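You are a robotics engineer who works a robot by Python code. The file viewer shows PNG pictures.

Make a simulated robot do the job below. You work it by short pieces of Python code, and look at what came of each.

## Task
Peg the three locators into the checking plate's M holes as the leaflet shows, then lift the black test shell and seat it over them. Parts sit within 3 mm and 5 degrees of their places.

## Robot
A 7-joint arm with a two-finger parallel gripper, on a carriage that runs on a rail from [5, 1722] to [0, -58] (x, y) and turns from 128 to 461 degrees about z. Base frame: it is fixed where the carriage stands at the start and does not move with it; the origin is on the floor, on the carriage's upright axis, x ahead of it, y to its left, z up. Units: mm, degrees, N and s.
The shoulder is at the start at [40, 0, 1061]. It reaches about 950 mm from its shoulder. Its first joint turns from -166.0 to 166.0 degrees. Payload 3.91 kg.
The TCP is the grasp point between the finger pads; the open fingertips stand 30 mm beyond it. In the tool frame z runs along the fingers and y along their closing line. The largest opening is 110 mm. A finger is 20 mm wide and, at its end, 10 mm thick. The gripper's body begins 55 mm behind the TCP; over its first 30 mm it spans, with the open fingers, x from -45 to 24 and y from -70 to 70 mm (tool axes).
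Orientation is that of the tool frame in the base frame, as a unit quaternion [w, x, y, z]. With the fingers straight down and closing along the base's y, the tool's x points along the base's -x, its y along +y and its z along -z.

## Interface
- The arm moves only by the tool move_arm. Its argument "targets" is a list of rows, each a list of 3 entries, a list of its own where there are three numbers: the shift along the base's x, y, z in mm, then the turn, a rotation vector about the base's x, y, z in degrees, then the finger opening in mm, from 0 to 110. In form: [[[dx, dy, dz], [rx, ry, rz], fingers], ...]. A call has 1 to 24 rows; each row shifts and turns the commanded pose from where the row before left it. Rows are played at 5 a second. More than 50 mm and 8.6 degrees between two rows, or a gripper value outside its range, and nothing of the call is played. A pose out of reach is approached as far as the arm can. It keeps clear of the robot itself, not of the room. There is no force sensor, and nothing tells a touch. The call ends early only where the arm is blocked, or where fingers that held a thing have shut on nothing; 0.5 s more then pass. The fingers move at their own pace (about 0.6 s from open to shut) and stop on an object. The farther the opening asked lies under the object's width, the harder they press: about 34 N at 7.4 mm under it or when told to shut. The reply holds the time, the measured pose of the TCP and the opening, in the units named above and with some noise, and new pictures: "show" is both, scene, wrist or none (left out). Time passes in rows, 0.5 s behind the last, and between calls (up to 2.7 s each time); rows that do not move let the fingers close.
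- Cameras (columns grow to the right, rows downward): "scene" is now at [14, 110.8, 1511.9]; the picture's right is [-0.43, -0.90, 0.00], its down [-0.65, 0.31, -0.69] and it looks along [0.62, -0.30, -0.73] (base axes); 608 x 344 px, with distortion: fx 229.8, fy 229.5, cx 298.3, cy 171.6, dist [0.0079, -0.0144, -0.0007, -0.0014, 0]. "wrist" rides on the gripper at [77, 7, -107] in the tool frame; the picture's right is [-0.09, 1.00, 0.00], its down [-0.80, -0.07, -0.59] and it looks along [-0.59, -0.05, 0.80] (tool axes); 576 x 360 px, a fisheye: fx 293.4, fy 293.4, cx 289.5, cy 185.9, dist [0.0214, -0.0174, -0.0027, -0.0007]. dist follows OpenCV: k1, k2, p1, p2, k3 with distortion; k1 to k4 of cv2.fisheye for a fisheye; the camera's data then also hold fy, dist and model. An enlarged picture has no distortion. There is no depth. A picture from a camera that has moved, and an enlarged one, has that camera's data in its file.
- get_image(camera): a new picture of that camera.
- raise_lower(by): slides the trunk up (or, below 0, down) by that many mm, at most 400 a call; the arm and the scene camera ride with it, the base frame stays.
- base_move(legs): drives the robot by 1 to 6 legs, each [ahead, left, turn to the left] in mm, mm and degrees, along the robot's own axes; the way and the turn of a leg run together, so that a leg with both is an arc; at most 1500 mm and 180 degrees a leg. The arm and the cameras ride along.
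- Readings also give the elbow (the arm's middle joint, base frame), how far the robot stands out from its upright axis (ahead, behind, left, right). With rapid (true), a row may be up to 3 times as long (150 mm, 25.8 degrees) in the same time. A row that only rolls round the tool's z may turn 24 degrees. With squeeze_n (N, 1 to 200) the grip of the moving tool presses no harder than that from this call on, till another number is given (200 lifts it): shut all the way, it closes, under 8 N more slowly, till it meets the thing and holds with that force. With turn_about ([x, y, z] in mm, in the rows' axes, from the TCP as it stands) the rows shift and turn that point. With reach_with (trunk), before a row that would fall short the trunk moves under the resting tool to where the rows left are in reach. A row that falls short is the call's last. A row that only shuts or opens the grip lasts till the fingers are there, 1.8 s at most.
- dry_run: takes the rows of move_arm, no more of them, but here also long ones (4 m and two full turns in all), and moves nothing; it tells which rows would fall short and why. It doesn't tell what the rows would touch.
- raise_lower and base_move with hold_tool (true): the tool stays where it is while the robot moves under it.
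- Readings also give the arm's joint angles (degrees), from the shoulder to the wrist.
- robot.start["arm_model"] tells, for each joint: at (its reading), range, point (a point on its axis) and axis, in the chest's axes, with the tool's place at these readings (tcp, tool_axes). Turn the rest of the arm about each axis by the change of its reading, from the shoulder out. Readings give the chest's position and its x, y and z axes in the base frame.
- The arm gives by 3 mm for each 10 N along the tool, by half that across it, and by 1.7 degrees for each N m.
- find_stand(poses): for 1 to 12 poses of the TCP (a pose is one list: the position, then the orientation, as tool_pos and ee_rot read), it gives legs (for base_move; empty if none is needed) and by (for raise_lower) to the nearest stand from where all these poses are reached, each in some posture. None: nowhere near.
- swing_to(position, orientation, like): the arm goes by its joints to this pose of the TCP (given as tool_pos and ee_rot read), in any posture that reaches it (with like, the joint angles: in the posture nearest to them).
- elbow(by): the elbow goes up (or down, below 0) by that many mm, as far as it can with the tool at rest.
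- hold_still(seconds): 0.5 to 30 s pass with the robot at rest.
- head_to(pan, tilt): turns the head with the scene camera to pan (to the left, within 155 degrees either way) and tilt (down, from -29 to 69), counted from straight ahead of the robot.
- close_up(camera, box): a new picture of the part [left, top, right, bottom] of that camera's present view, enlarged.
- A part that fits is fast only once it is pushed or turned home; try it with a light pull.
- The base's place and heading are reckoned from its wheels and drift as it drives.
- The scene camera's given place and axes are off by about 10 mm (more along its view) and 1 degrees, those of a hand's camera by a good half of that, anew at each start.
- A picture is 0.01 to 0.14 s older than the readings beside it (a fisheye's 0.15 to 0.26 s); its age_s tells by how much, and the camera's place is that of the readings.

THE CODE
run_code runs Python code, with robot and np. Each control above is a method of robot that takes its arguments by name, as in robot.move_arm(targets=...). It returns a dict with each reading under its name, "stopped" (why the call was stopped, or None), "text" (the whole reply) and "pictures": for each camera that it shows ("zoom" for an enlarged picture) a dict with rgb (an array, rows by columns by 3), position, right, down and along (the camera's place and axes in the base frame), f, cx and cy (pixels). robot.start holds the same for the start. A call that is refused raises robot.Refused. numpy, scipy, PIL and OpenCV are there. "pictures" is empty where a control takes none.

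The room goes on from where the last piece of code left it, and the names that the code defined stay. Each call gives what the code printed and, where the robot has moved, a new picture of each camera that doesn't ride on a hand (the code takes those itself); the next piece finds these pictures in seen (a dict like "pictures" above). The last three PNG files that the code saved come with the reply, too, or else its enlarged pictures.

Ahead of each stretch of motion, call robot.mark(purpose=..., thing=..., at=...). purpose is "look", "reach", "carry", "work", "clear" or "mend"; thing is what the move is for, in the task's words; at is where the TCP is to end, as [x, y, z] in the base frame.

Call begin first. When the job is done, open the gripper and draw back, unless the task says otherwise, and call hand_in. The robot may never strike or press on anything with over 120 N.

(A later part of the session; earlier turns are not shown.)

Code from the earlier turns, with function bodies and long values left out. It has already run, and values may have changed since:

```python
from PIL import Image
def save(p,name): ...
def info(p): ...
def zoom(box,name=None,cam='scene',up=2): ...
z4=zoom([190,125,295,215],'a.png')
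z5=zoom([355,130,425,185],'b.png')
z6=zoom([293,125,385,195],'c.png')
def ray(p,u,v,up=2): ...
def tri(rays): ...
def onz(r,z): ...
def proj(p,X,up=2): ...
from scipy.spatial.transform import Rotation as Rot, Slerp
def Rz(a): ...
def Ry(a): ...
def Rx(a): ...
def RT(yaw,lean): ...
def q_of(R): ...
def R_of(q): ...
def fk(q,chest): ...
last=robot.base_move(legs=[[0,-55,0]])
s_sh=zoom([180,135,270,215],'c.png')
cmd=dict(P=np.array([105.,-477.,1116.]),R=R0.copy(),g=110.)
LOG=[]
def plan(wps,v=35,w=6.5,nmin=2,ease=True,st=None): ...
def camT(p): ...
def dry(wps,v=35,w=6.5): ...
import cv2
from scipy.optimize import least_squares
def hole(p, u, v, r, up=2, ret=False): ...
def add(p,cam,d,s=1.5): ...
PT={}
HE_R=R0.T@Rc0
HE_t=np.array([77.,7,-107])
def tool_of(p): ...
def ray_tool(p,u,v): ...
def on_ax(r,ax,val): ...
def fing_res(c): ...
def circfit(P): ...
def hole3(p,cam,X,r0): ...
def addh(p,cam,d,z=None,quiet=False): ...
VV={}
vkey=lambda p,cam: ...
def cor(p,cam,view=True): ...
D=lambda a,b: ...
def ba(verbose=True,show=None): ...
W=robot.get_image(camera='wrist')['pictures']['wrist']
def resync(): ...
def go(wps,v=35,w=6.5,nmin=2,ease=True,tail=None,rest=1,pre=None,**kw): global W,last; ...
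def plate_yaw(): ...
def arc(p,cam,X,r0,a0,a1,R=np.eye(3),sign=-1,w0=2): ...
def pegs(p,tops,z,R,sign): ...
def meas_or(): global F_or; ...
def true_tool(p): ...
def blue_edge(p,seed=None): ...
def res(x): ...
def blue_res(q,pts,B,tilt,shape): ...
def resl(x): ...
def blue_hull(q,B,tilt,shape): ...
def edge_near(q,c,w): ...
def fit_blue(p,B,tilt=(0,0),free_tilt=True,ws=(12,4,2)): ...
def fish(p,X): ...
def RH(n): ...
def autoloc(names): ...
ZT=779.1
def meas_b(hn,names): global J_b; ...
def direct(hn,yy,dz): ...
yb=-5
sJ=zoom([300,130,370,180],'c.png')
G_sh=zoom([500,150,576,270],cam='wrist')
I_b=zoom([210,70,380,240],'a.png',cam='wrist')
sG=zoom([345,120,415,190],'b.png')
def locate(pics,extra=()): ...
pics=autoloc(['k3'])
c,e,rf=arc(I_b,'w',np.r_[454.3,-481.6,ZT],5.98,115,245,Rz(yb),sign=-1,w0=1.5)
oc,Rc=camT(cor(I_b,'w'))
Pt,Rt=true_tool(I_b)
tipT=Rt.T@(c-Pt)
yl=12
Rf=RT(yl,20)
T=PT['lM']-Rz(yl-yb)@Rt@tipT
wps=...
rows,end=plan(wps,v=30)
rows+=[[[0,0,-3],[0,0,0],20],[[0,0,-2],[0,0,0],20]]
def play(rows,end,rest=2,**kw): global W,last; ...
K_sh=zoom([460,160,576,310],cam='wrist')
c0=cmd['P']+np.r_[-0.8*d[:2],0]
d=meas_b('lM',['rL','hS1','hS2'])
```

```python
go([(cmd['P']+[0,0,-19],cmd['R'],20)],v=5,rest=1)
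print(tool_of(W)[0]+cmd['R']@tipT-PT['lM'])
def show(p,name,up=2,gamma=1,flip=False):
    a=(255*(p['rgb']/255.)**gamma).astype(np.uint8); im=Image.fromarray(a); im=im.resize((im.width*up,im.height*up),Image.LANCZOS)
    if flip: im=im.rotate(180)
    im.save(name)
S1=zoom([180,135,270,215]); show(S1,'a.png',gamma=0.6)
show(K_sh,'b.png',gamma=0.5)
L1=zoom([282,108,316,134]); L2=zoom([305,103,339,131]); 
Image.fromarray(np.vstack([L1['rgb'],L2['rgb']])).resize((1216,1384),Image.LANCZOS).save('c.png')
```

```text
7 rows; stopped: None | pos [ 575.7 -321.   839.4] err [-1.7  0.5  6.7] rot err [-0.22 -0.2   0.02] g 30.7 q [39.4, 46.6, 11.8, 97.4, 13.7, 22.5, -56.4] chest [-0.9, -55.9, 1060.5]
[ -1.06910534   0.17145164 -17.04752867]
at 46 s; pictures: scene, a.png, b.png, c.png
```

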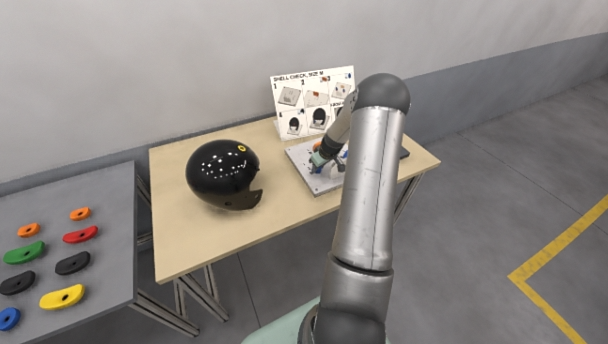

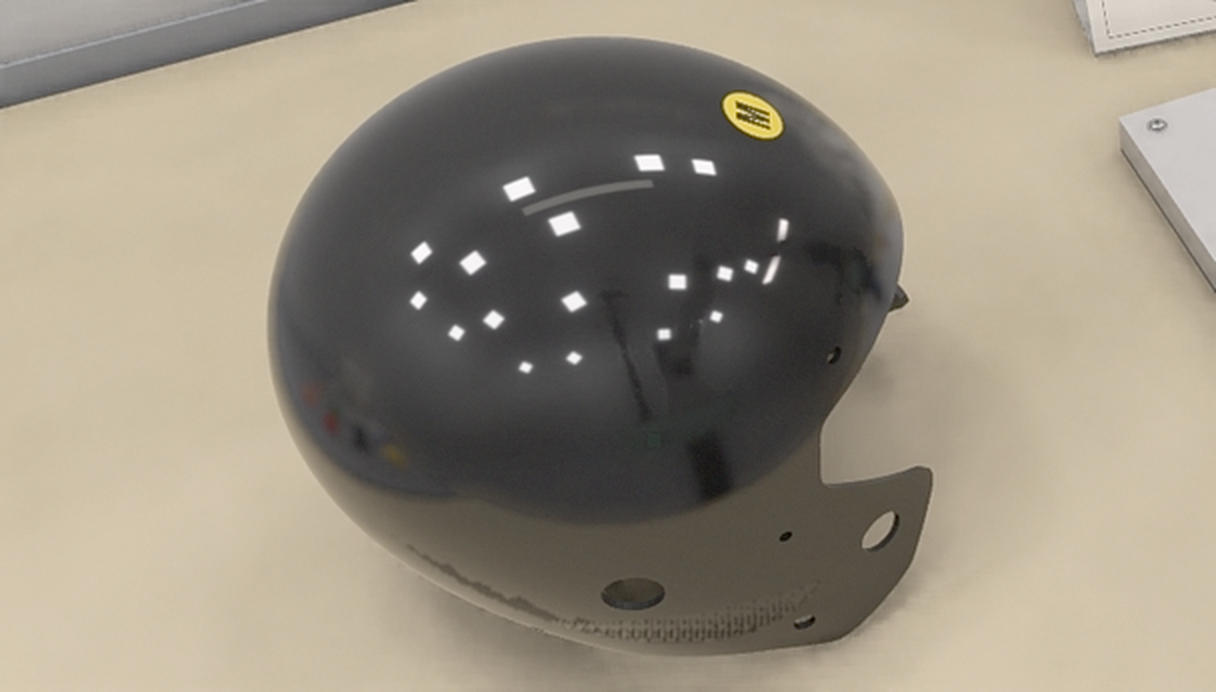

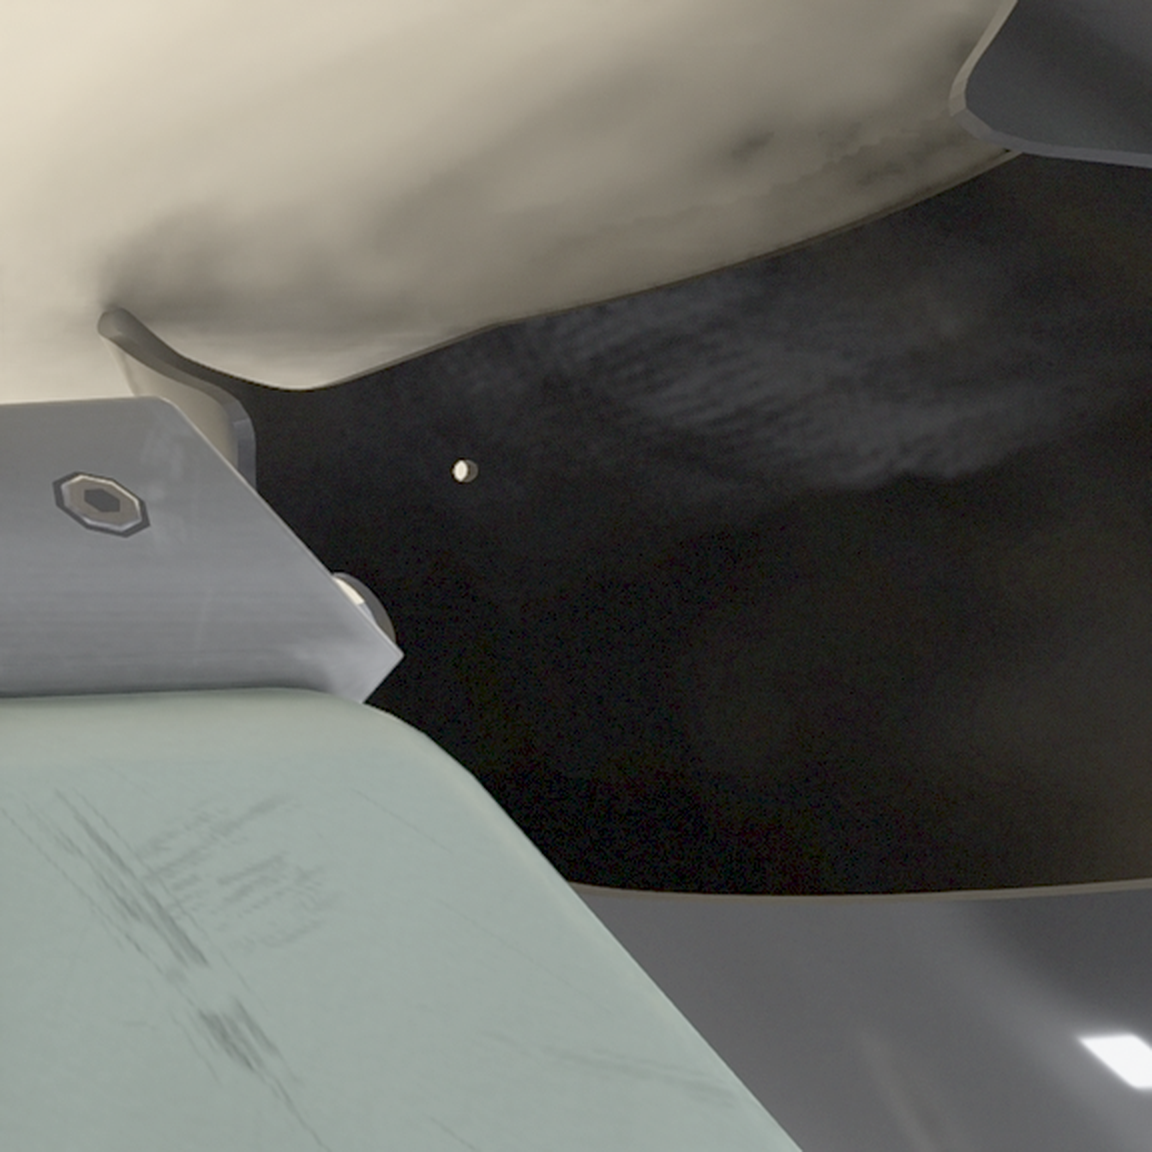

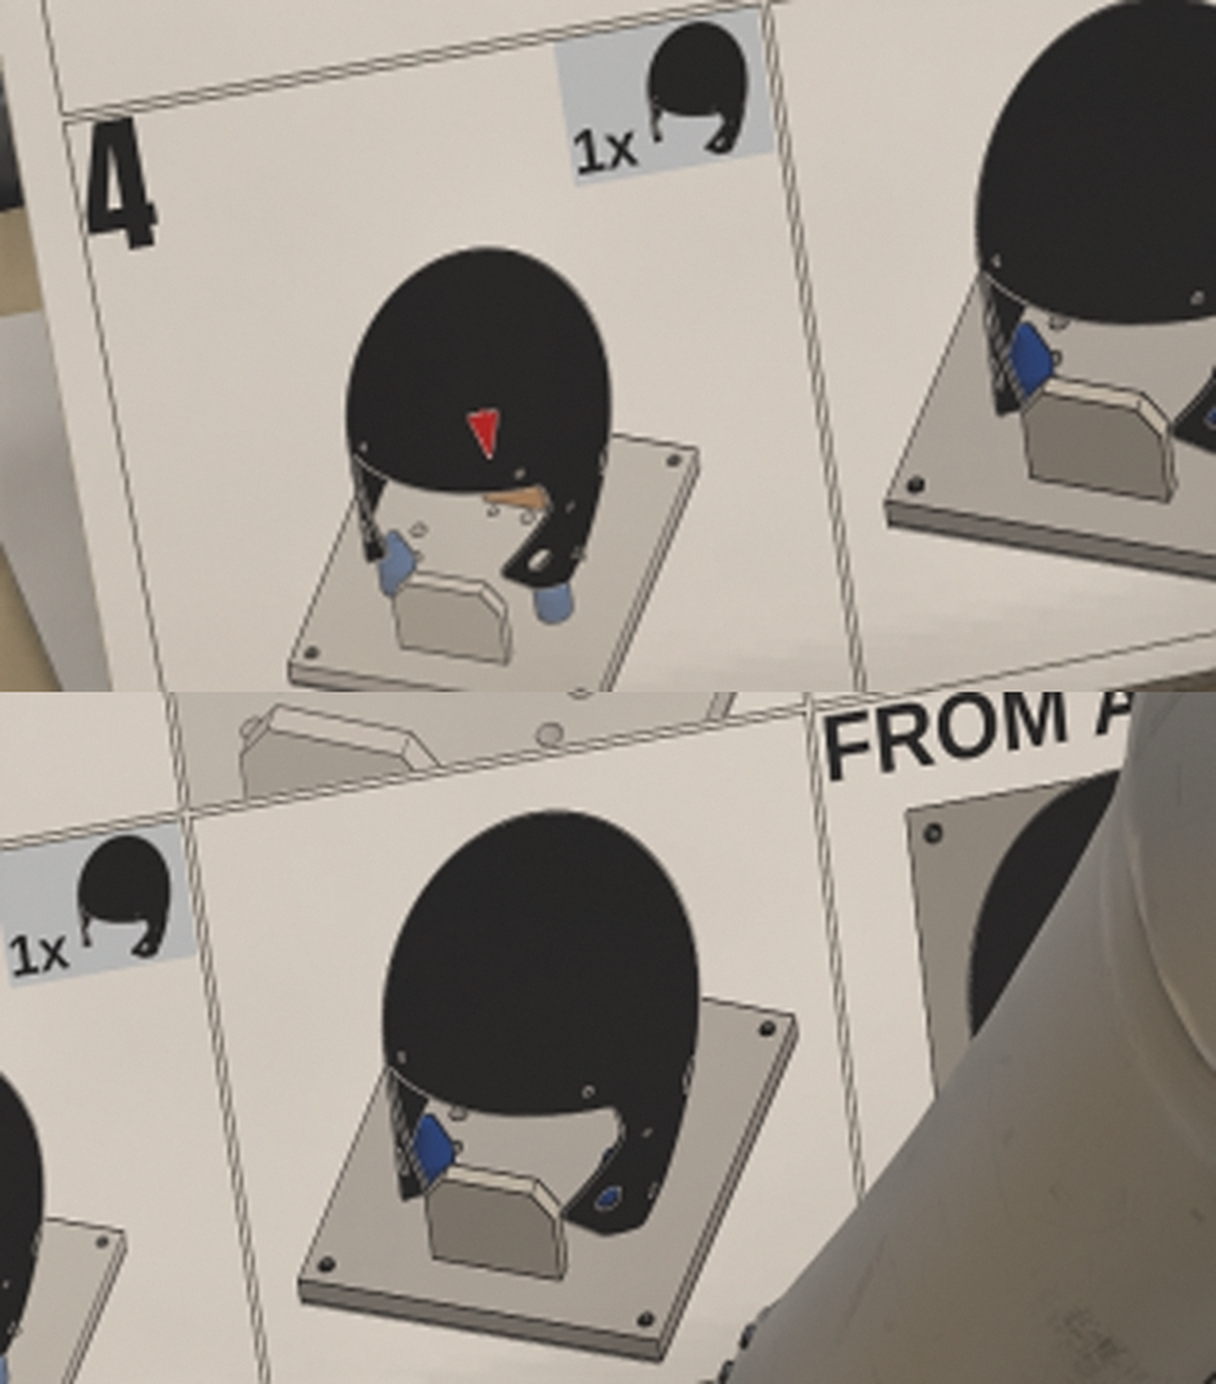

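```python
Image.fromarray(W['rgb']).resize((1152,720),Image.LANCZOS).save('c.png')
L3=zoom([22,222,112,322],cam='wrist'); show(L3,'a.png',gamma=0.7)
K2=zoom([480,170,576,300],cam='wrist'); show(K2,'b.png',gamma=0.5)
```

```text
at 46 s; pictures: c.png, a.png, b.png
```

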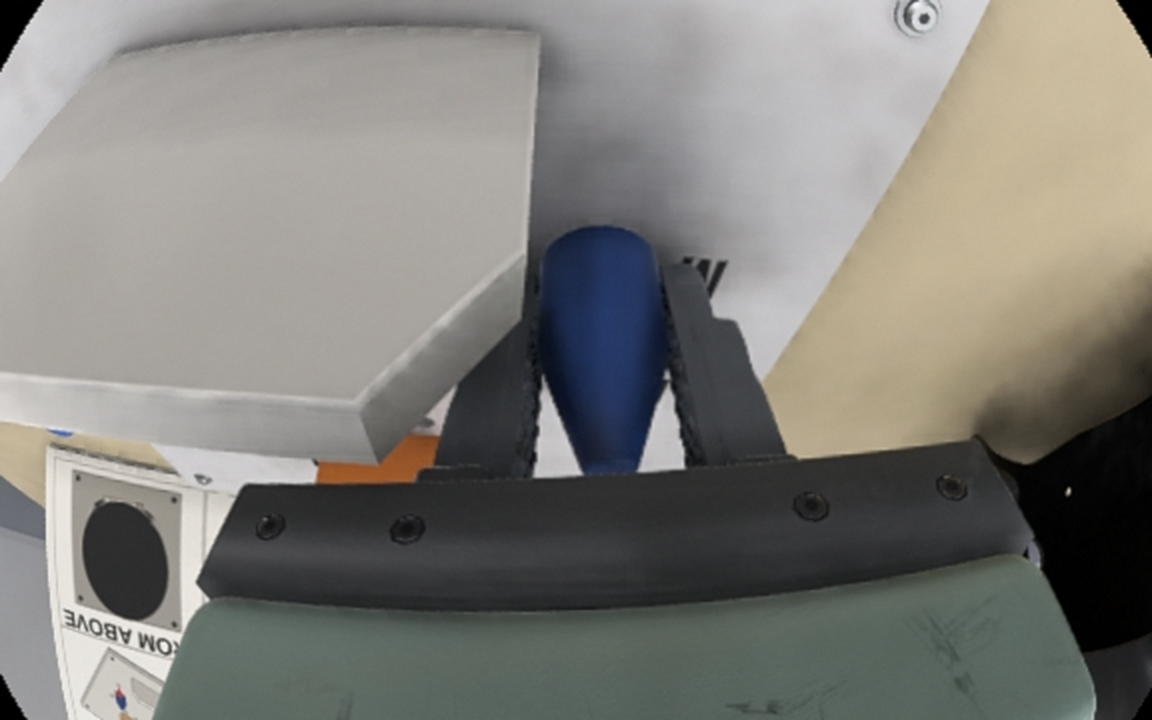

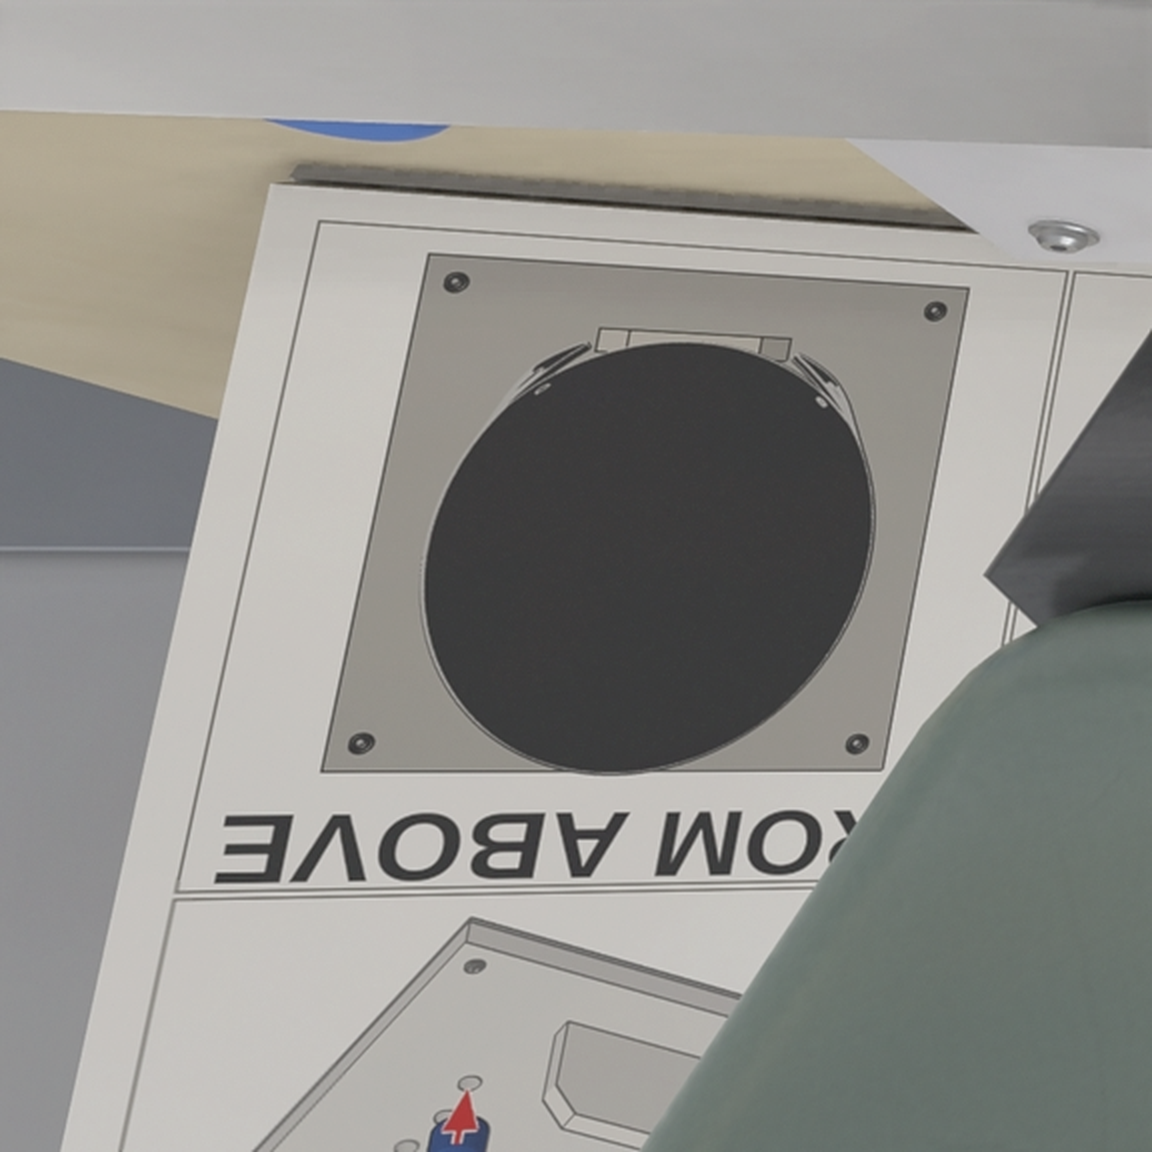

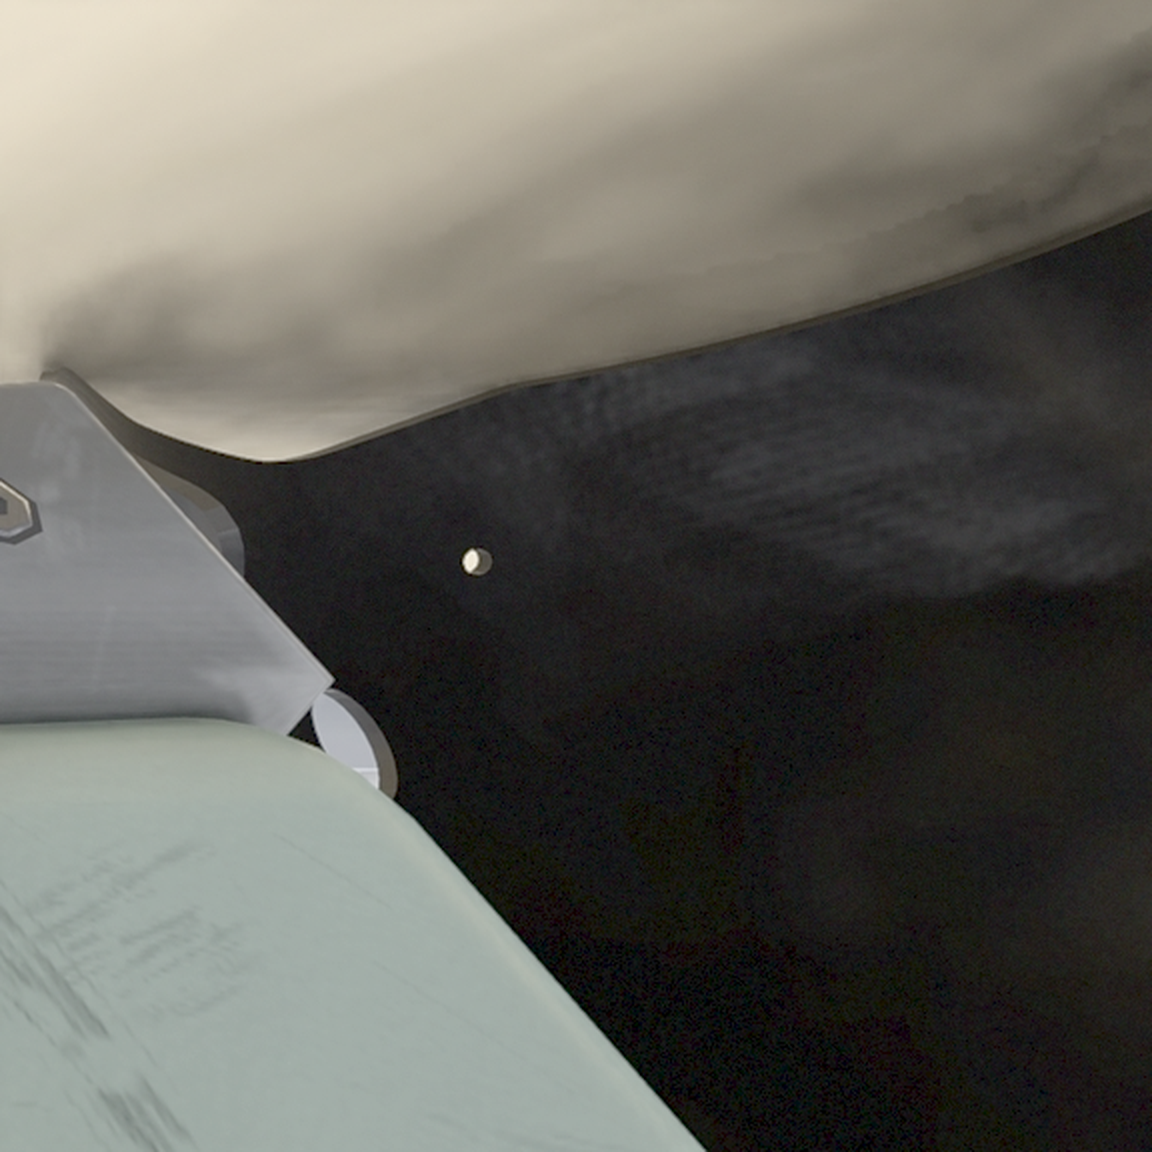

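```python
for k in ['c_nl','c_nr','c_fl','c_fr']: print(k,PT[k].round(1))
PC=np.mean([PT[k] for k in ['c_nl','c_nr','c_fl','c_fr']],0); print(PC,plate_yaw())
src=np.float32([(428.5,253.5),(969,288),(882,770.5),(321.5,772)]) # nr, nl, fl, fr
sc=3.5
def top_px(x,y): return ((160-y)*sc,(170-x)*sc)
dst=np.float32([top_px(-150,-140),top_px(-150,140),top_px(150,140),top_px(150,-140)])
Hm=cv2.getPerspectiveTransform((src+.5)/2-.5,dst)
TOP=cv2.warpPerspective(L3['rgb'],Hm,(int(320*sc),int(340*sc)),flags=cv2.INTER_CUBIC)
im=(255*(TOP/255.)**0.7).astype(np.uint8)
for k in ['lM','rM']: cv2.circle(im,tuple(np.int32(top_px(*(PT[k]-PC)[:2]))),int(16*sc),(0,100,255),1)
for k in ['wt_l','wt_r','wtb_l','wtb_r','hM1','hM2']: cv2.circle(im,tuple(np.int32(top_px(*(PT[k]-PC)[:2]))),3,(255,0,0),1)
Image.fromarray(im).save('a.png')
show(G_sh,'b.png',gamma=0.5)
```

```text
c_nl [ 478.8 -251.2  802.1]
c_nr [ 478.4 -531.2  802.1]
c_fl [ 778.7 -251.5  802.1]
c_fr [ 778.5 -531.7  802.1]
[ 628.60284701 -391.40933692  802.07075912] -0.06684320836918724
at 46 s; pictures: a.png, b.png
```

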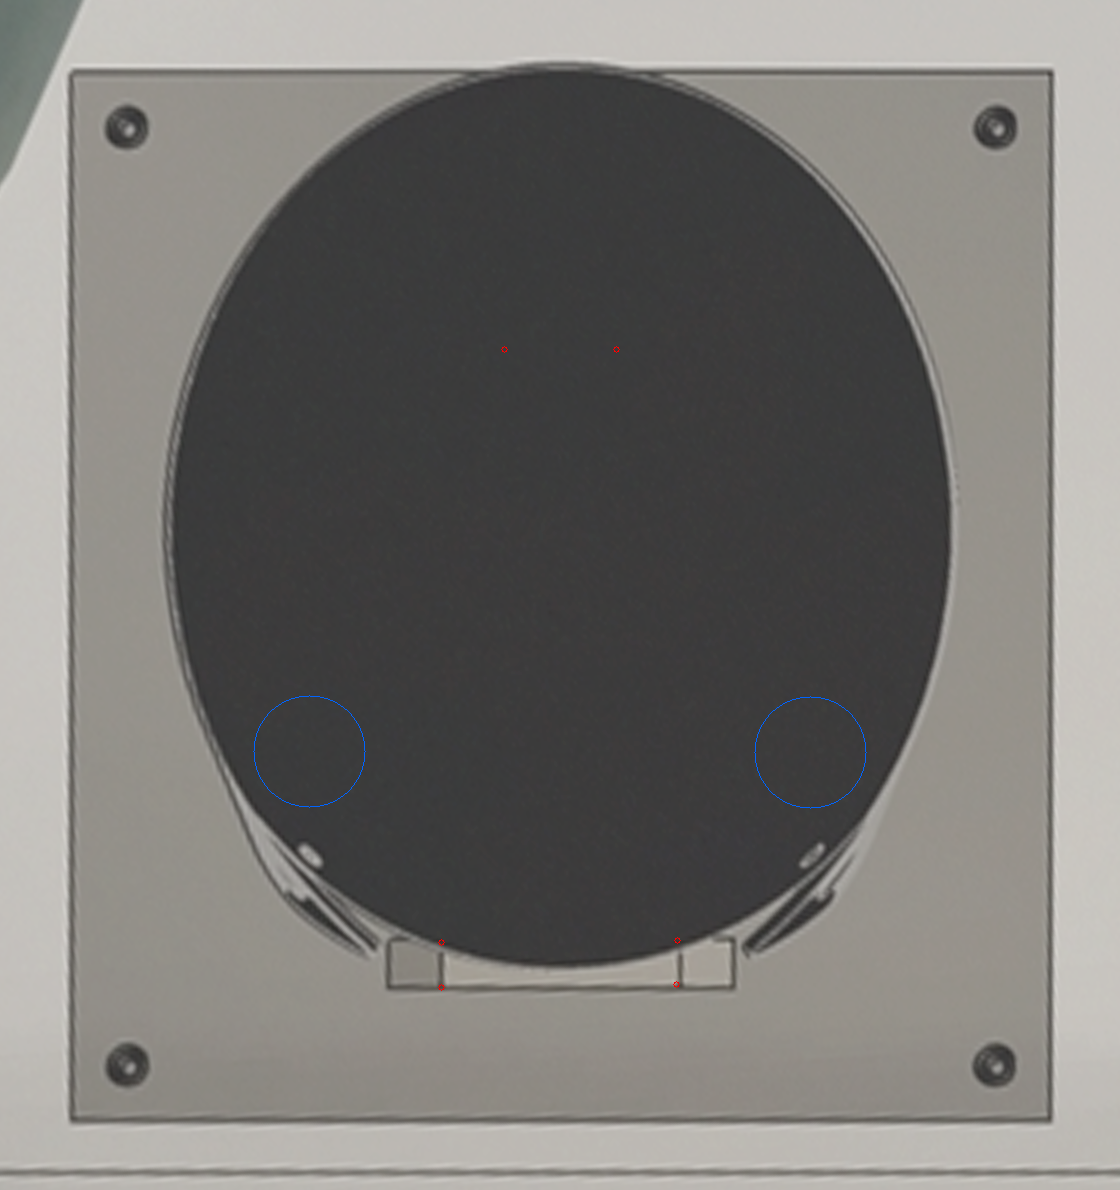

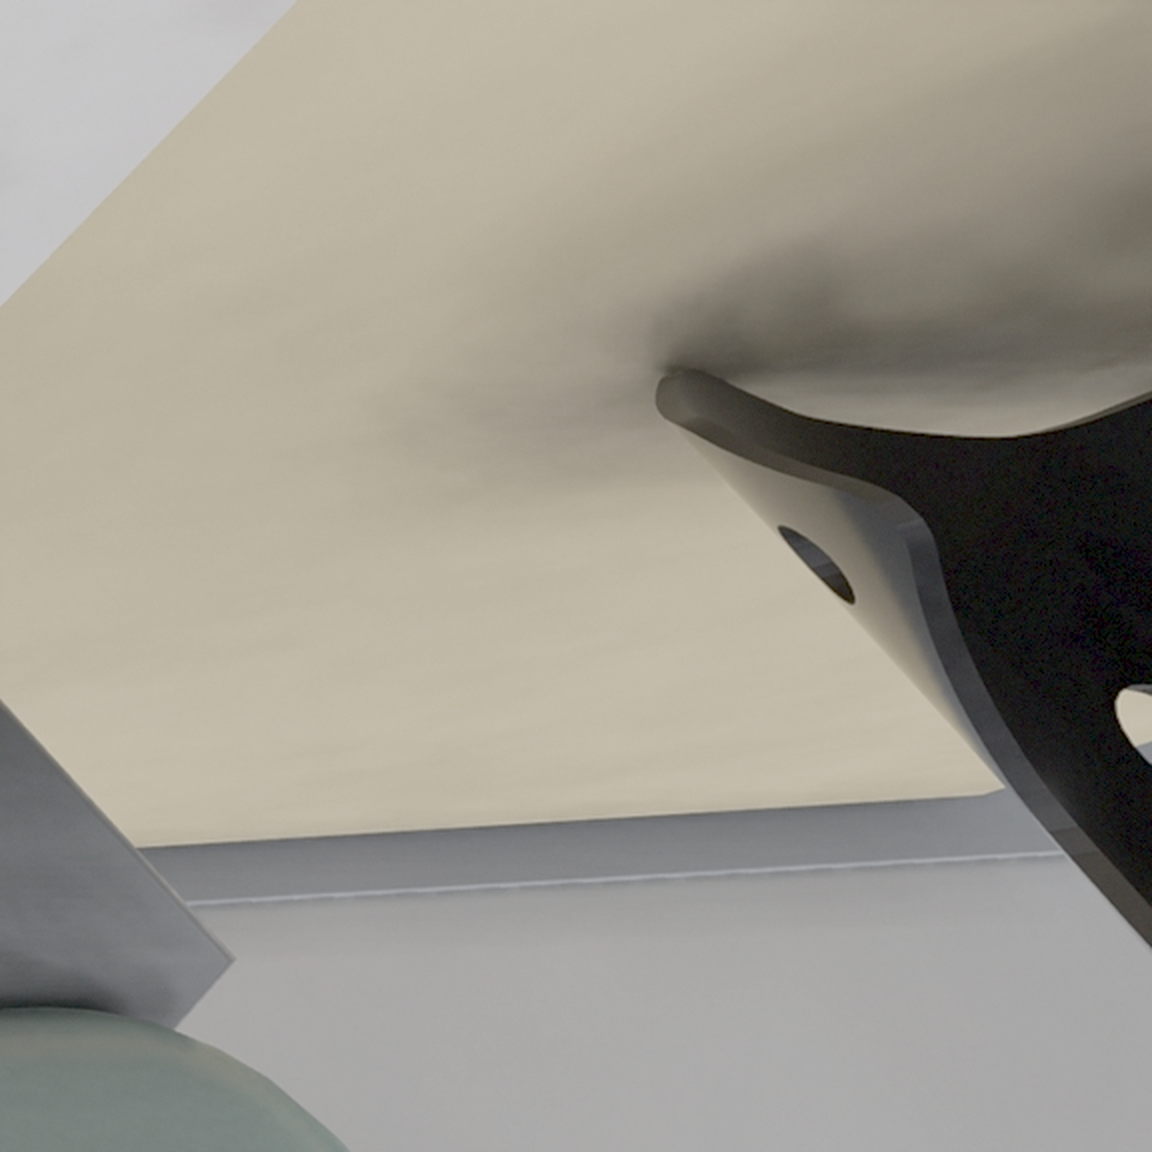

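```python
R_=lambda p,cam,u,v: ray(cor(p,cam),u,v)
jr=tri([R_(s_sh,'s',931,470),R_(K_sh,'w',955,105)]); print('near tip',jr)
jl=tri([R_(s_sh,'s',907,298),R_(K_sh,'w',248,425),R_(G_sh,'w',922,530)]); print('far tip',jl)
print('far foot',tri([R_(G_sh,'w',680,372),R_(K_sh,'w',112,311)]),onz(R_(G_sh,'w',680,370),ZT),onz(R_(K_sh,'w',112,309),ZT))
print('near foot',onz(R_(s_sh,'s',838,640),ZT))
# register the first scene view (z4) on the plate
addh(z6,'s',['hL1','hM1','hS1','hL2','hM2','hS2','lL','lS','lM','rL','rS'],quiet=True)
add(z6,'s',dict(c_nl=(495,634),c_fl=(176,201),c_fr=(664,47)))
add(z5,'s',dict(k1=(598,136,17),k2=(663,114,12),k3=(697,266,18),k4=(841,212,18)))
addh(J_b,'w',[],quiet=True)
PT0={k:v.copy() for k,v in PT.items()}
ba(show=['lM','rM','hM1','c_nlb'])
for n,a,b in [('tip',(866,456),(931,470)),('ear',(617,560),(632,593)),('jawhole',(825,507),(879,530)),('h1',(748,510),(785,536)),('h2',(759,587),(804,622)),('browhole',(794,351),(833,354)),('sticker',(724,143),(752,115)),('notch',(782,463),(822,483))]:
    print(n,tri([R_(z4,'s',*a),R_(s_sh,'s',*b)]))
```

```text
near tip (array([564.3, -71.4, 832.2]), [0.4, 0.4])
far tip (array([665. , -96.2, 838.6]), [1.6, 0.9, 1.4])
far foot (array([712.1, -61.6, 781.3]), [0.9, 0.9]) [715.5 -56.4 779.1] [714.6 -59.8 779.1]
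near foot [535.6 -11.6 779.1]
cost 63.9 rms 0.4 s [9.13 4.52 5.61 0.18 0.01 0.12] w [-5.84  0.1  -0.17  0.14 -0.12 -0.39] sd [0.46 0.32 0.85 0.06 0.14 0.1 ] fing 0.32
outl []
s [  14.1   54.4 1511.9] [-0.04  0.1  -0.17  0.01  0.   -0.01]
w [ 293.3 -548.1 1093.7] [-1.79 -0.68 -6.91  0.48  0.42 -0.01]
w [ 345.4 -577.4  960.3] [ 0.53  1.02 -0.91  0.15  0.13  0.02]
w [ 345.7 -577.2  960. ] [ 0.18  0.07 -0.23  0.03  0.04 -0.03]
w [ 355.5 -577.2  907. ] [-0.32 -0.11 -1.16  0.   -0.    0.  ]
w [ 580.5 -383.2  944.2] [ 0.15  0.11  0.36  0.03 -0.   -0.02]
w [ 504.9 -524.5  967.7] [-0.14 -0.52  1.94 -0.   -0.02  0.05]
w [ 335.6 -462.6  969.4] [ 0.16  0.33 -0.2  -0.07 -0.02 -0.01]
s [  14.   110.8 1511.9] [ 0.19 -0.03  0.21 -0.01 -0.    0.01]
c_nlb [ 478.9 -251.8  779.1] [1.2 0.8 1. ]
hM1 [ 698.8 -375.5  801.9] [1.  0.7 0.8]
lM [ 583.8 -319.7  801.9] [1.  0.6 0.8]
rM [ 583.7 -462.9  801.9] [0.8 0.6 0.8]
tip (array([570.7, -72.7, 825. ]), [0.0, 0.0])
ear (array([537.1,  61.6, 856. ]), [0.2, 0.2])
jawhole (array([541.7, -40.1, 834.1]), [0.0, 0.0])
h1 (array([533.4,  -1.3, 862.1]), [0.1, 0.1])
h2 (array([532.9,   0.6, 803.7]), [0.0, 0.0])
browhole (array([553.6, -39.1, 933.1]), [0.1, 0.1])
sticker (array([625.6, -39.7, 999.9]), [0.1, 0.1])
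notch (array([532.2, -20.5, 887.1]), [0.1, 0.1])
at 46 s; pictures: none, as the robot has not moved
```

```python
psi=76.2; SO=np.array([639.1,15.2,ZT]); SR=Rz(psi)
def sray(p,cam,u,v):
    o,d=R_(p,cam,u,v); return SR.T@(o-SO),SR.T@d
def hit_ell(r,a,b,x0=22,far=True):
    o,d=r; O=np.array([(o[0]-x0)/a,o[1]/b]); D_=np.array([d[0]/a,d[1]/b]); A=D_@D_;B=O@D_;C=O@O-1; q=B*B-A*C
    if q<0: return None
    return (o+d*(-B+(1 if far else -1)*np.sqrt(q))/A).round(1)
for nm,p,pts in [('K',K_sh,[(130,312),(190,358),(250,382),(300,390),(400,357),(490,325),(700,271),(900,205),(1000,153)]),('G',G_sh,[(720,378),(810,415),(900,432),(1000,437),(1060,428),(1150,393)]),('K2',K2,[(130,420),(200,448),(270,461),(400,420),(510,384),(800,321),(1150,197)])]:
    for uv in pts:
        r=sray(p,'w',*uv); print(nm,uv,on_ax(r,1,-95),on_ax(r,1,-102),hit_ell(r,85,100,5))
print('kink',tri([sray(K_sh,'w',490,325),sray(K2,'w',510,384)]),'hole',tri([sray(K_sh,'w',464,470),sray(K2,'w',476,561)]))
print('brow',[hit_ell(sray(K_sh,'w',*uv),129,112,far=False) for uv in [(600,892),(800,900),(1140,886)]])
print('ear',[on_ax(sray(s_sh,'s',*uv),1,110) for uv in [(601,593),(664,593),(632,577),(632,610)]])
print('sil',[on_ax(sray(s_sh,'s',*uv),1,103) for uv in [(838,640),(780,648),(700,656),(640,653),(580,640)]])
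S2=zoom([215,188,267,216]); show(S2,'a.png',gamma=0.55)
```

```text
K (130, 312) [-39.8 -95.   -3.8] [ -26.  -102.   -10.2] None
K (190, 358) [-22.4 -95.    8.4] [  -7.9 -102.     2.5] None
K (250, 382) [  1.1 -95.   12.5] [  16.5 -102.     6.8] [ 11.5 -99.7   8.7]
K (300, 390) [ 25.  -95.   11.5] [  41.4 -102.     5.7] [ 28.  -96.3  10.4]
K (400, 357) [ 95.9 -95.  -11.6] [ 115.1 -102.   -18.3] [ 55.6 -80.3   2.4]
K (490, 325) [174.6 -95.  -38.1] [ 196.9 -102.   -45.8] [ 71.3 -62.6  -2.2]
K (700, 271) [ 418.9  -95.  -111.2] [ 451.  -102.  -121.8] [ 87.8 -22.6  -1. ]
K (900, 205) [ 856.6  -95.  -251.5] [ 906.  -102.  -267.7] [89.2 13.7  0.5]
K (1000, 153) [1315.7  -95.  -413.9] [1383.3 -102.  -436.5] [85.4 32.3 -1.5]
G (720, 378) [-36.1 -95.   -1.1] [ -23.2 -102.    -6. ] None
G (810, 415) [-21.9 -95.    8.1] [  -8.6 -102.     3.5] [-22.8 -94.5   8.5]
G (900, 432) [ -3.4 -95.   12. ] [  10.3 -102.     7.5] [   6.4 -100.     8.8]
G (1000, 437) [ 20.4 -95.   12.7] [  34.7 -102.     8.2] [ 24.9 -97.2  11.3]
G (1060, 428) [ 37.8 -95.   10. ] [  52.5 -102.     5.4] [ 34.9 -93.6  10.9]
G (1150, 393) [ 70.2 -95.   -0. ] [  85.7 -102.    -4.9] [ 49.1 -85.5   6.5]
K2 (130, 420) [-24.6 -95.    6.8] [ -10.2 -102.     1.7] None
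K2 (200, 448) [ -1.7 -95.   11. ] [  13.7 -102.     6.1] [  9.  -99.9   7.6]
K2 (270, 461) [ 25.8 -95.   10.8] [  42.3 -102.     5.9] [ 28.4 -96.1  10. ]
K2 (400, 420) [103.3 -95.  -11.6] [ 122.9 -102.   -17.4] [ 57.5 -78.6   2. ]
K2 (510, 384) [184.1 -95.  -35.4] [ 206.9 -102.   -42.2] [ 72.5 -60.7  -2.3]
K2 (800, 321) [ 475.3  -95.  -109.4] [ 509.7 -102.  -119.1] [ 88.9 -16.3  -0.3]
K2 (1150, 197) [1402.9  -95.  -379. ] [1474.2 -102.  -399.4] [84.8 34.4 -1.3]
kink (array([ 65.2, -59.6,  -0.1]), [1.1, 1.1]) hole (array([ 59.6, -83. ,  37.3]), [0.7, 0.7])
brow [array([-97.6, -41.9, 148.1]), array([-105.5,  -16.8,  150.9]), array([-106. ,   13.6,  151.4])]
ear [array([ 32.1, 110. ,  80.3]), array([  8.9, 110. ,  73.6]), array([ 18.6, 110. ,  87.1]), array([ 23.1, 110. ,  66.1])]
sil [array([-51.9, 103. ,  12.1]), array([-27.4, 103. ,  13.6]), array([  5.4, 103. ,  17.8]), array([ 28.3, 103. ,  27.1]), array([ 49.1, 103. ,  42.9])]
at 46 s; pictures: a.png
```

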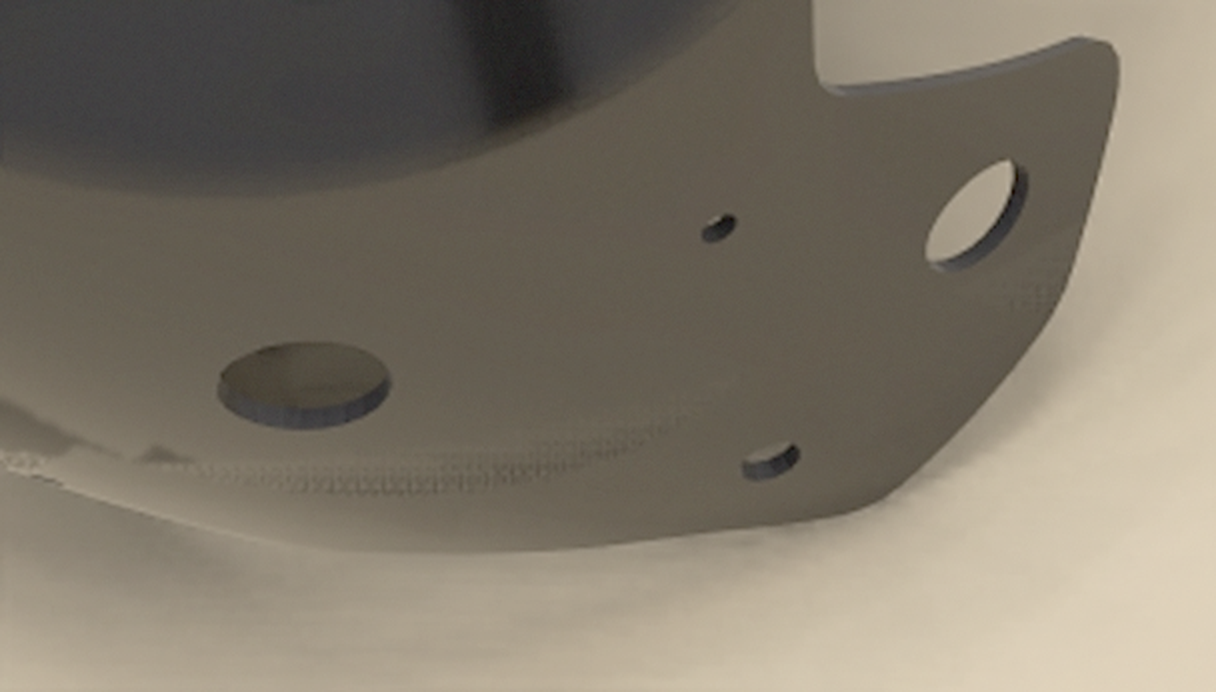

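```python
sH=zoom([300,135,356,180]); 
def overlay(p,cam,segs,name,gamma=0.7,up=2):
    im=cv2.resize((255*(p['rgb']/255.)**gamma).astype(np.uint8),None,fx=up,fy=up,interpolation=cv2.INTER_CUBIC); q=cor(p,cam)
    for X,col in segs:
        uv=proj(q,np.atleast_2d(X),up)
        if len(uv)==1: cv2.circle(im,tuple(np.int32(uv[0].round())),4,col,1)
        else: cv2.polylines(im,[np.int32((uv*16).round())],False,col,1,cv2.LINE_AA,4)
    if name: Image.fromarray(im).save(name)
    return im
def boxsegs(lo,hi,P,R,col):
    out=[]
    c=np.array([[x,y,z] for x in(lo[0],hi[0]) for y in(lo[1],hi[1]) for z in(lo[2],hi[2])],float)@R.T+P
    for i in range(8):
        for j in (1,2,4):
            if not i&j: out.append((c[[i,i|j]],col))
    return out
def tool_at(L):
    o,R=L['cam']; Rt=R@HE_R.T; return o-Rt@HE_t,Rt
for i,L in enumerate(LOG): print(i,tool_at(L)[0].round(0))
P,Rt=tool_of(W)
overlay(sH,'s',boxsegs([-45,-70,-85],[24,70,-55],P,Rt,(255,0,0))+[(P+Rt@[77,1,-107],(255,255,0))],'a.png')
iG=[i for i,L in enumerate(LOG) if np.linalg.norm(tool_at(L)[0]-[447,-481,834])<3][0]
P,Rt=tool_at(LOG[iG])
overlay(sG,'s',boxsegs([-45,-70,-85],[24,70,-55],P,Rt,(255,0,0))+[(P+Rt@[77,1,-107],(255,255,0))],'b.png')
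P,Rt=tool_at(LOG[iG-1])
overlay(sJ,'s',boxsegs([-45,-70,-85],[24,70,-55],P,Rt,(255,0,0))+[(P+Rt@[77,1,-107],(255,255,0))],'c.png')
```

```text
0 [ 392. -577. 1010.]
1 [ 449. -614.  886.]
2 [ 459. -613.  833.]
3 [ 453. -614.  831.]
4 [ 689. -392.  870.]
5 [ 690. -392.  857.]
6 [ 688. -393.  850.]
7 [ 689. -392.  840.]
8 [ 690. -391.  841.]
9 [ 689. -392.  840.]
10 [ 689. -393.  840.]
11 [ 690. -392.  838.]
12 [ 689. -392.  838.]
13 [ 608. -559.  893.]
14 [ 619. -564.  837.]
15 [ 619. -563.  835.]
16 [ 577. -460.  864.]
17 [ 577. -464.  859.]
18 [ 575. -461.  859.]
19 [ 576. -461.  856.]
20 [ 575. -462.  842.]
21 [ 575. -462.  841.]
22 [ 443. -479.  895.]
23 [ 447. -481.  834.]
24 [ 575. -321.  863.]
25 [ 577. -320.  860.]
26 [ 576. -321.  853.]
27 [ 576. -321.  839.]
at 46 s; pictures: a.png, b.png, c.png
```

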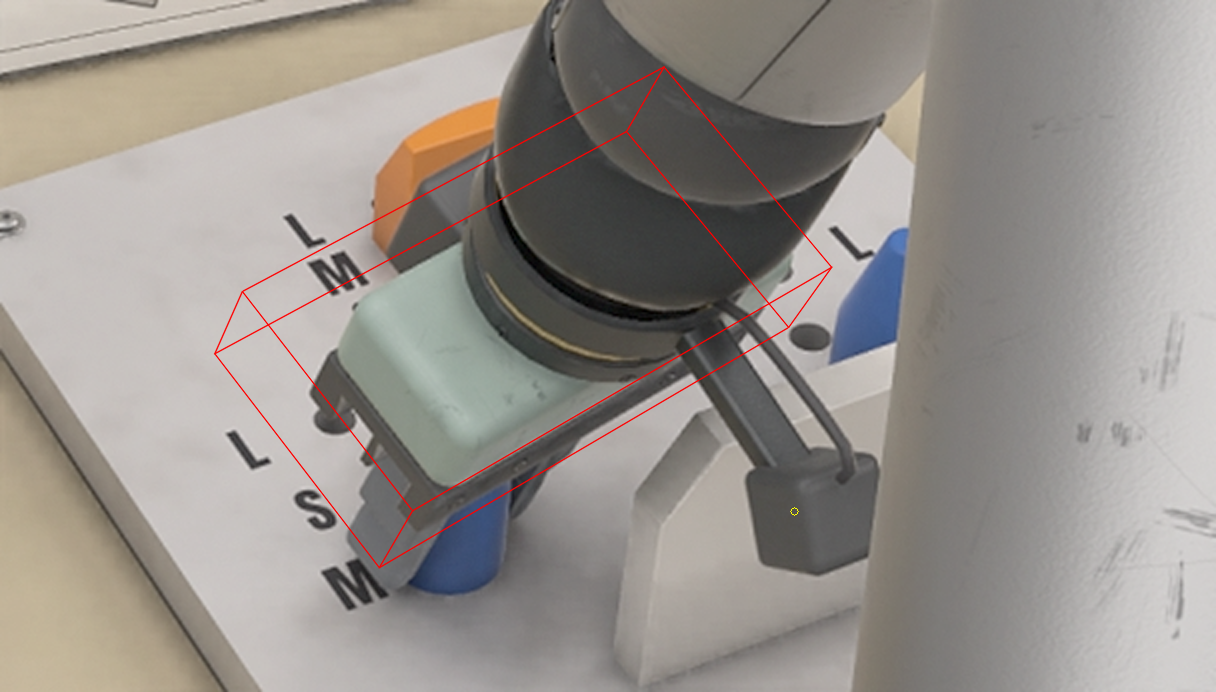

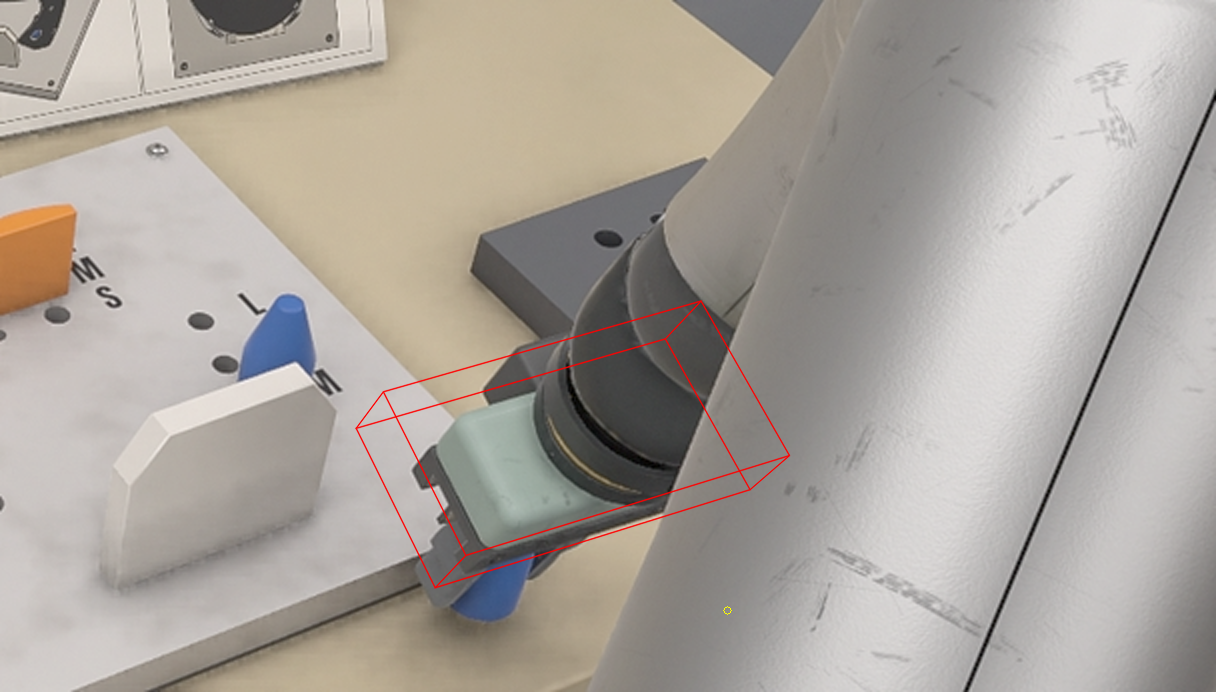

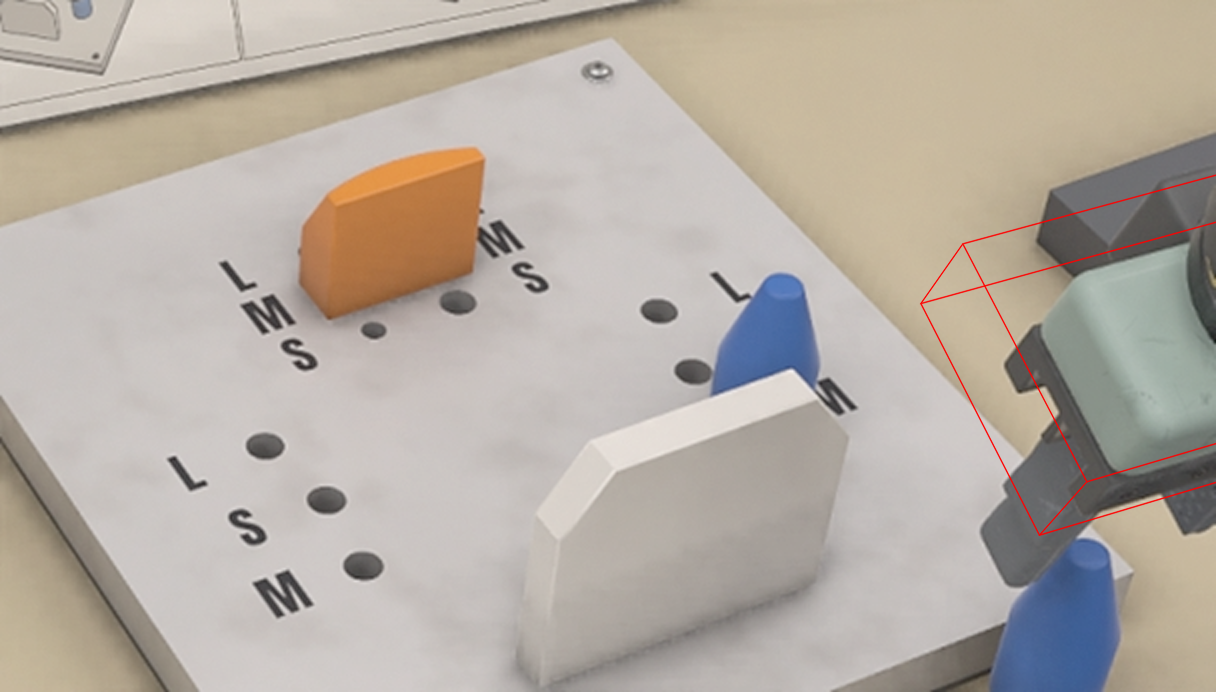

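```python
def tray(p,i,u,v):
    P,Rt=tool_at(LOG[i]); o,d=R_(p,'s',u,v); return Rt.T@(o-P),Rt.T@d
for n,a,b,c in [('front rail low',(420,532),(468,573),(1087,519)),('back rail',(310,395),(413,470),(1004,362)),('back rail up',(333,350),(430,447),(1033,326)),('motor top',(422,182),(518,346),(1160,182)),('motor low',(388,250),(484,388),(1112,250)),('green fr',(466,440),(515,520),(1165,432)),('green back',(364,294),(463,415),(1083,273))]:
    print(n,tri([tray(sH,27,*a),tray(sG,23,*b),tray(sJ,22,*c)]))
print([on_ax(ray_tool(K2,*uv),0,24) for uv in [(67,387),(335,682)]])
print('motor x=-45',[on_ax(r,0,-45) for r in (tray(sH,27,422,182),tray(sH,27,388,250),tray(sG,23,518,346),tray(sG,23,484,388))])
print('cam',[on_ax(tray(sH,27,*uv),1,y) for uv,y in [((680,342),7),((748,466),7),((747,472),14),((760,562),14),((818,577),14),((812,485),14),((878,460),-12),((850,478),1),((790,372),1),((725,303),1)]])
print('ring',[on_ax(tray(sH,27,*uv),0,0) for uv in [(462,255),(476,178),(495,130),(545,10)]])
```

```text
front rail low (array([ 15.2,  39.7, -28.8]), [0.6, 0.3, 0.3])
back rail (array([-22.8,  56.1, -55.2]), [0.5, 0.6, 0.3])
back rail up (array([-28.8,  46.2, -58.8]), [1.4, 1.3, 0.2])
motor top (array([-53.2,   1. , -71. ]), [0.2, 0.2, 0.1])
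motor low (array([-53.7,  -0.8, -35.1]), [0.7, 0.8, 0.6])
green fr (array([ 17.2,  46.4, -86.6]), [1.4, 0.2, 1.3])
green back (array([-26.4,  47.4, -90.4]), [1.1, 1.1, 0.1])
[array([ 24. ,  52.6, -56.6]), array([ 24. ,  52.6, -74.3])]
motor x=-45 [array([-45. ,  15.4, -93.2]), array([-45. ,  15.4, -61.3]), array([-45. ,  15. , -91.8]), array([-45. ,  14.5, -58. ])]
cam [array([  31.8,    7. , -123.1]), array([  63.3,    7. , -112.7]), array([  66.3,   14. , -121.1]), array([  82.1,   14. , -101.9]), array([  95.1,   14. , -116.6]), array([  80.5,   14. , -137.8]), array([  81.4,  -12. , -127.5]), array([  82.6,    1. , -132.6]), array([  55.9,    1. , -140.7]), array([  33.3,    1. , -138.3])]
ring [array([   0. ,   63.6, -160.7]), array([   0. ,   74.5, -199.9]), array([   0. ,   76.8, -219.6]), array([   0. ,   81.4, -264.4])]
at 46 s; pictures: none, as the robot has not moved
```

```python
wps=[(cmd['P']+[-5,-1,66],cmd['R'],44),([592,-272,935],RT(26,32),40),([628,-195,925],RT(46,52),30)]
dry(wps+[([718,-61,860],RT(48,60),30)])
robot.mark(purpose='clear',thing='blue locator',at=[572,-322,899])
go([(cmd['P']+[0,0,5],cmd['R'],20)],nmin=1,ease=False,tail=[44],rest=0)
robot.mark(purpose='reach',thing='black test shell',at=[718,-61,865])
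go(wps,v=28,rest=2)
WM=W; show(W,'a.png',gamma=0.6,flip=False)
sP=zoom([280,130,375,200],'b.png')
```

```text
16 every row is in reach
2 rows; stopped: None | pos [ 576.2 -322.7  840.5] err [-1.2 -1.1  2.9] rot err [-0.18 -0.27  0.03] g 44.7 q [39.5, 46.4, 11.9, 97.5, 13.7, 22.6, -56.5] chest [-0.4, -56.3, 1060.2]
13 rows; stopped: None | pos [ 626.6 -196.8  926.9] err [-1.4 -1.8  1.9] rot err [-0.26 -0.1  -0.21] g 30.8 q [63.3, 56.0, 50.7, 99.1, 23.7, 27.4, -99.7] chest [-0.4, -56.3, 1060.3]
at 50 s; pictures: scene, a.png, b.png
```

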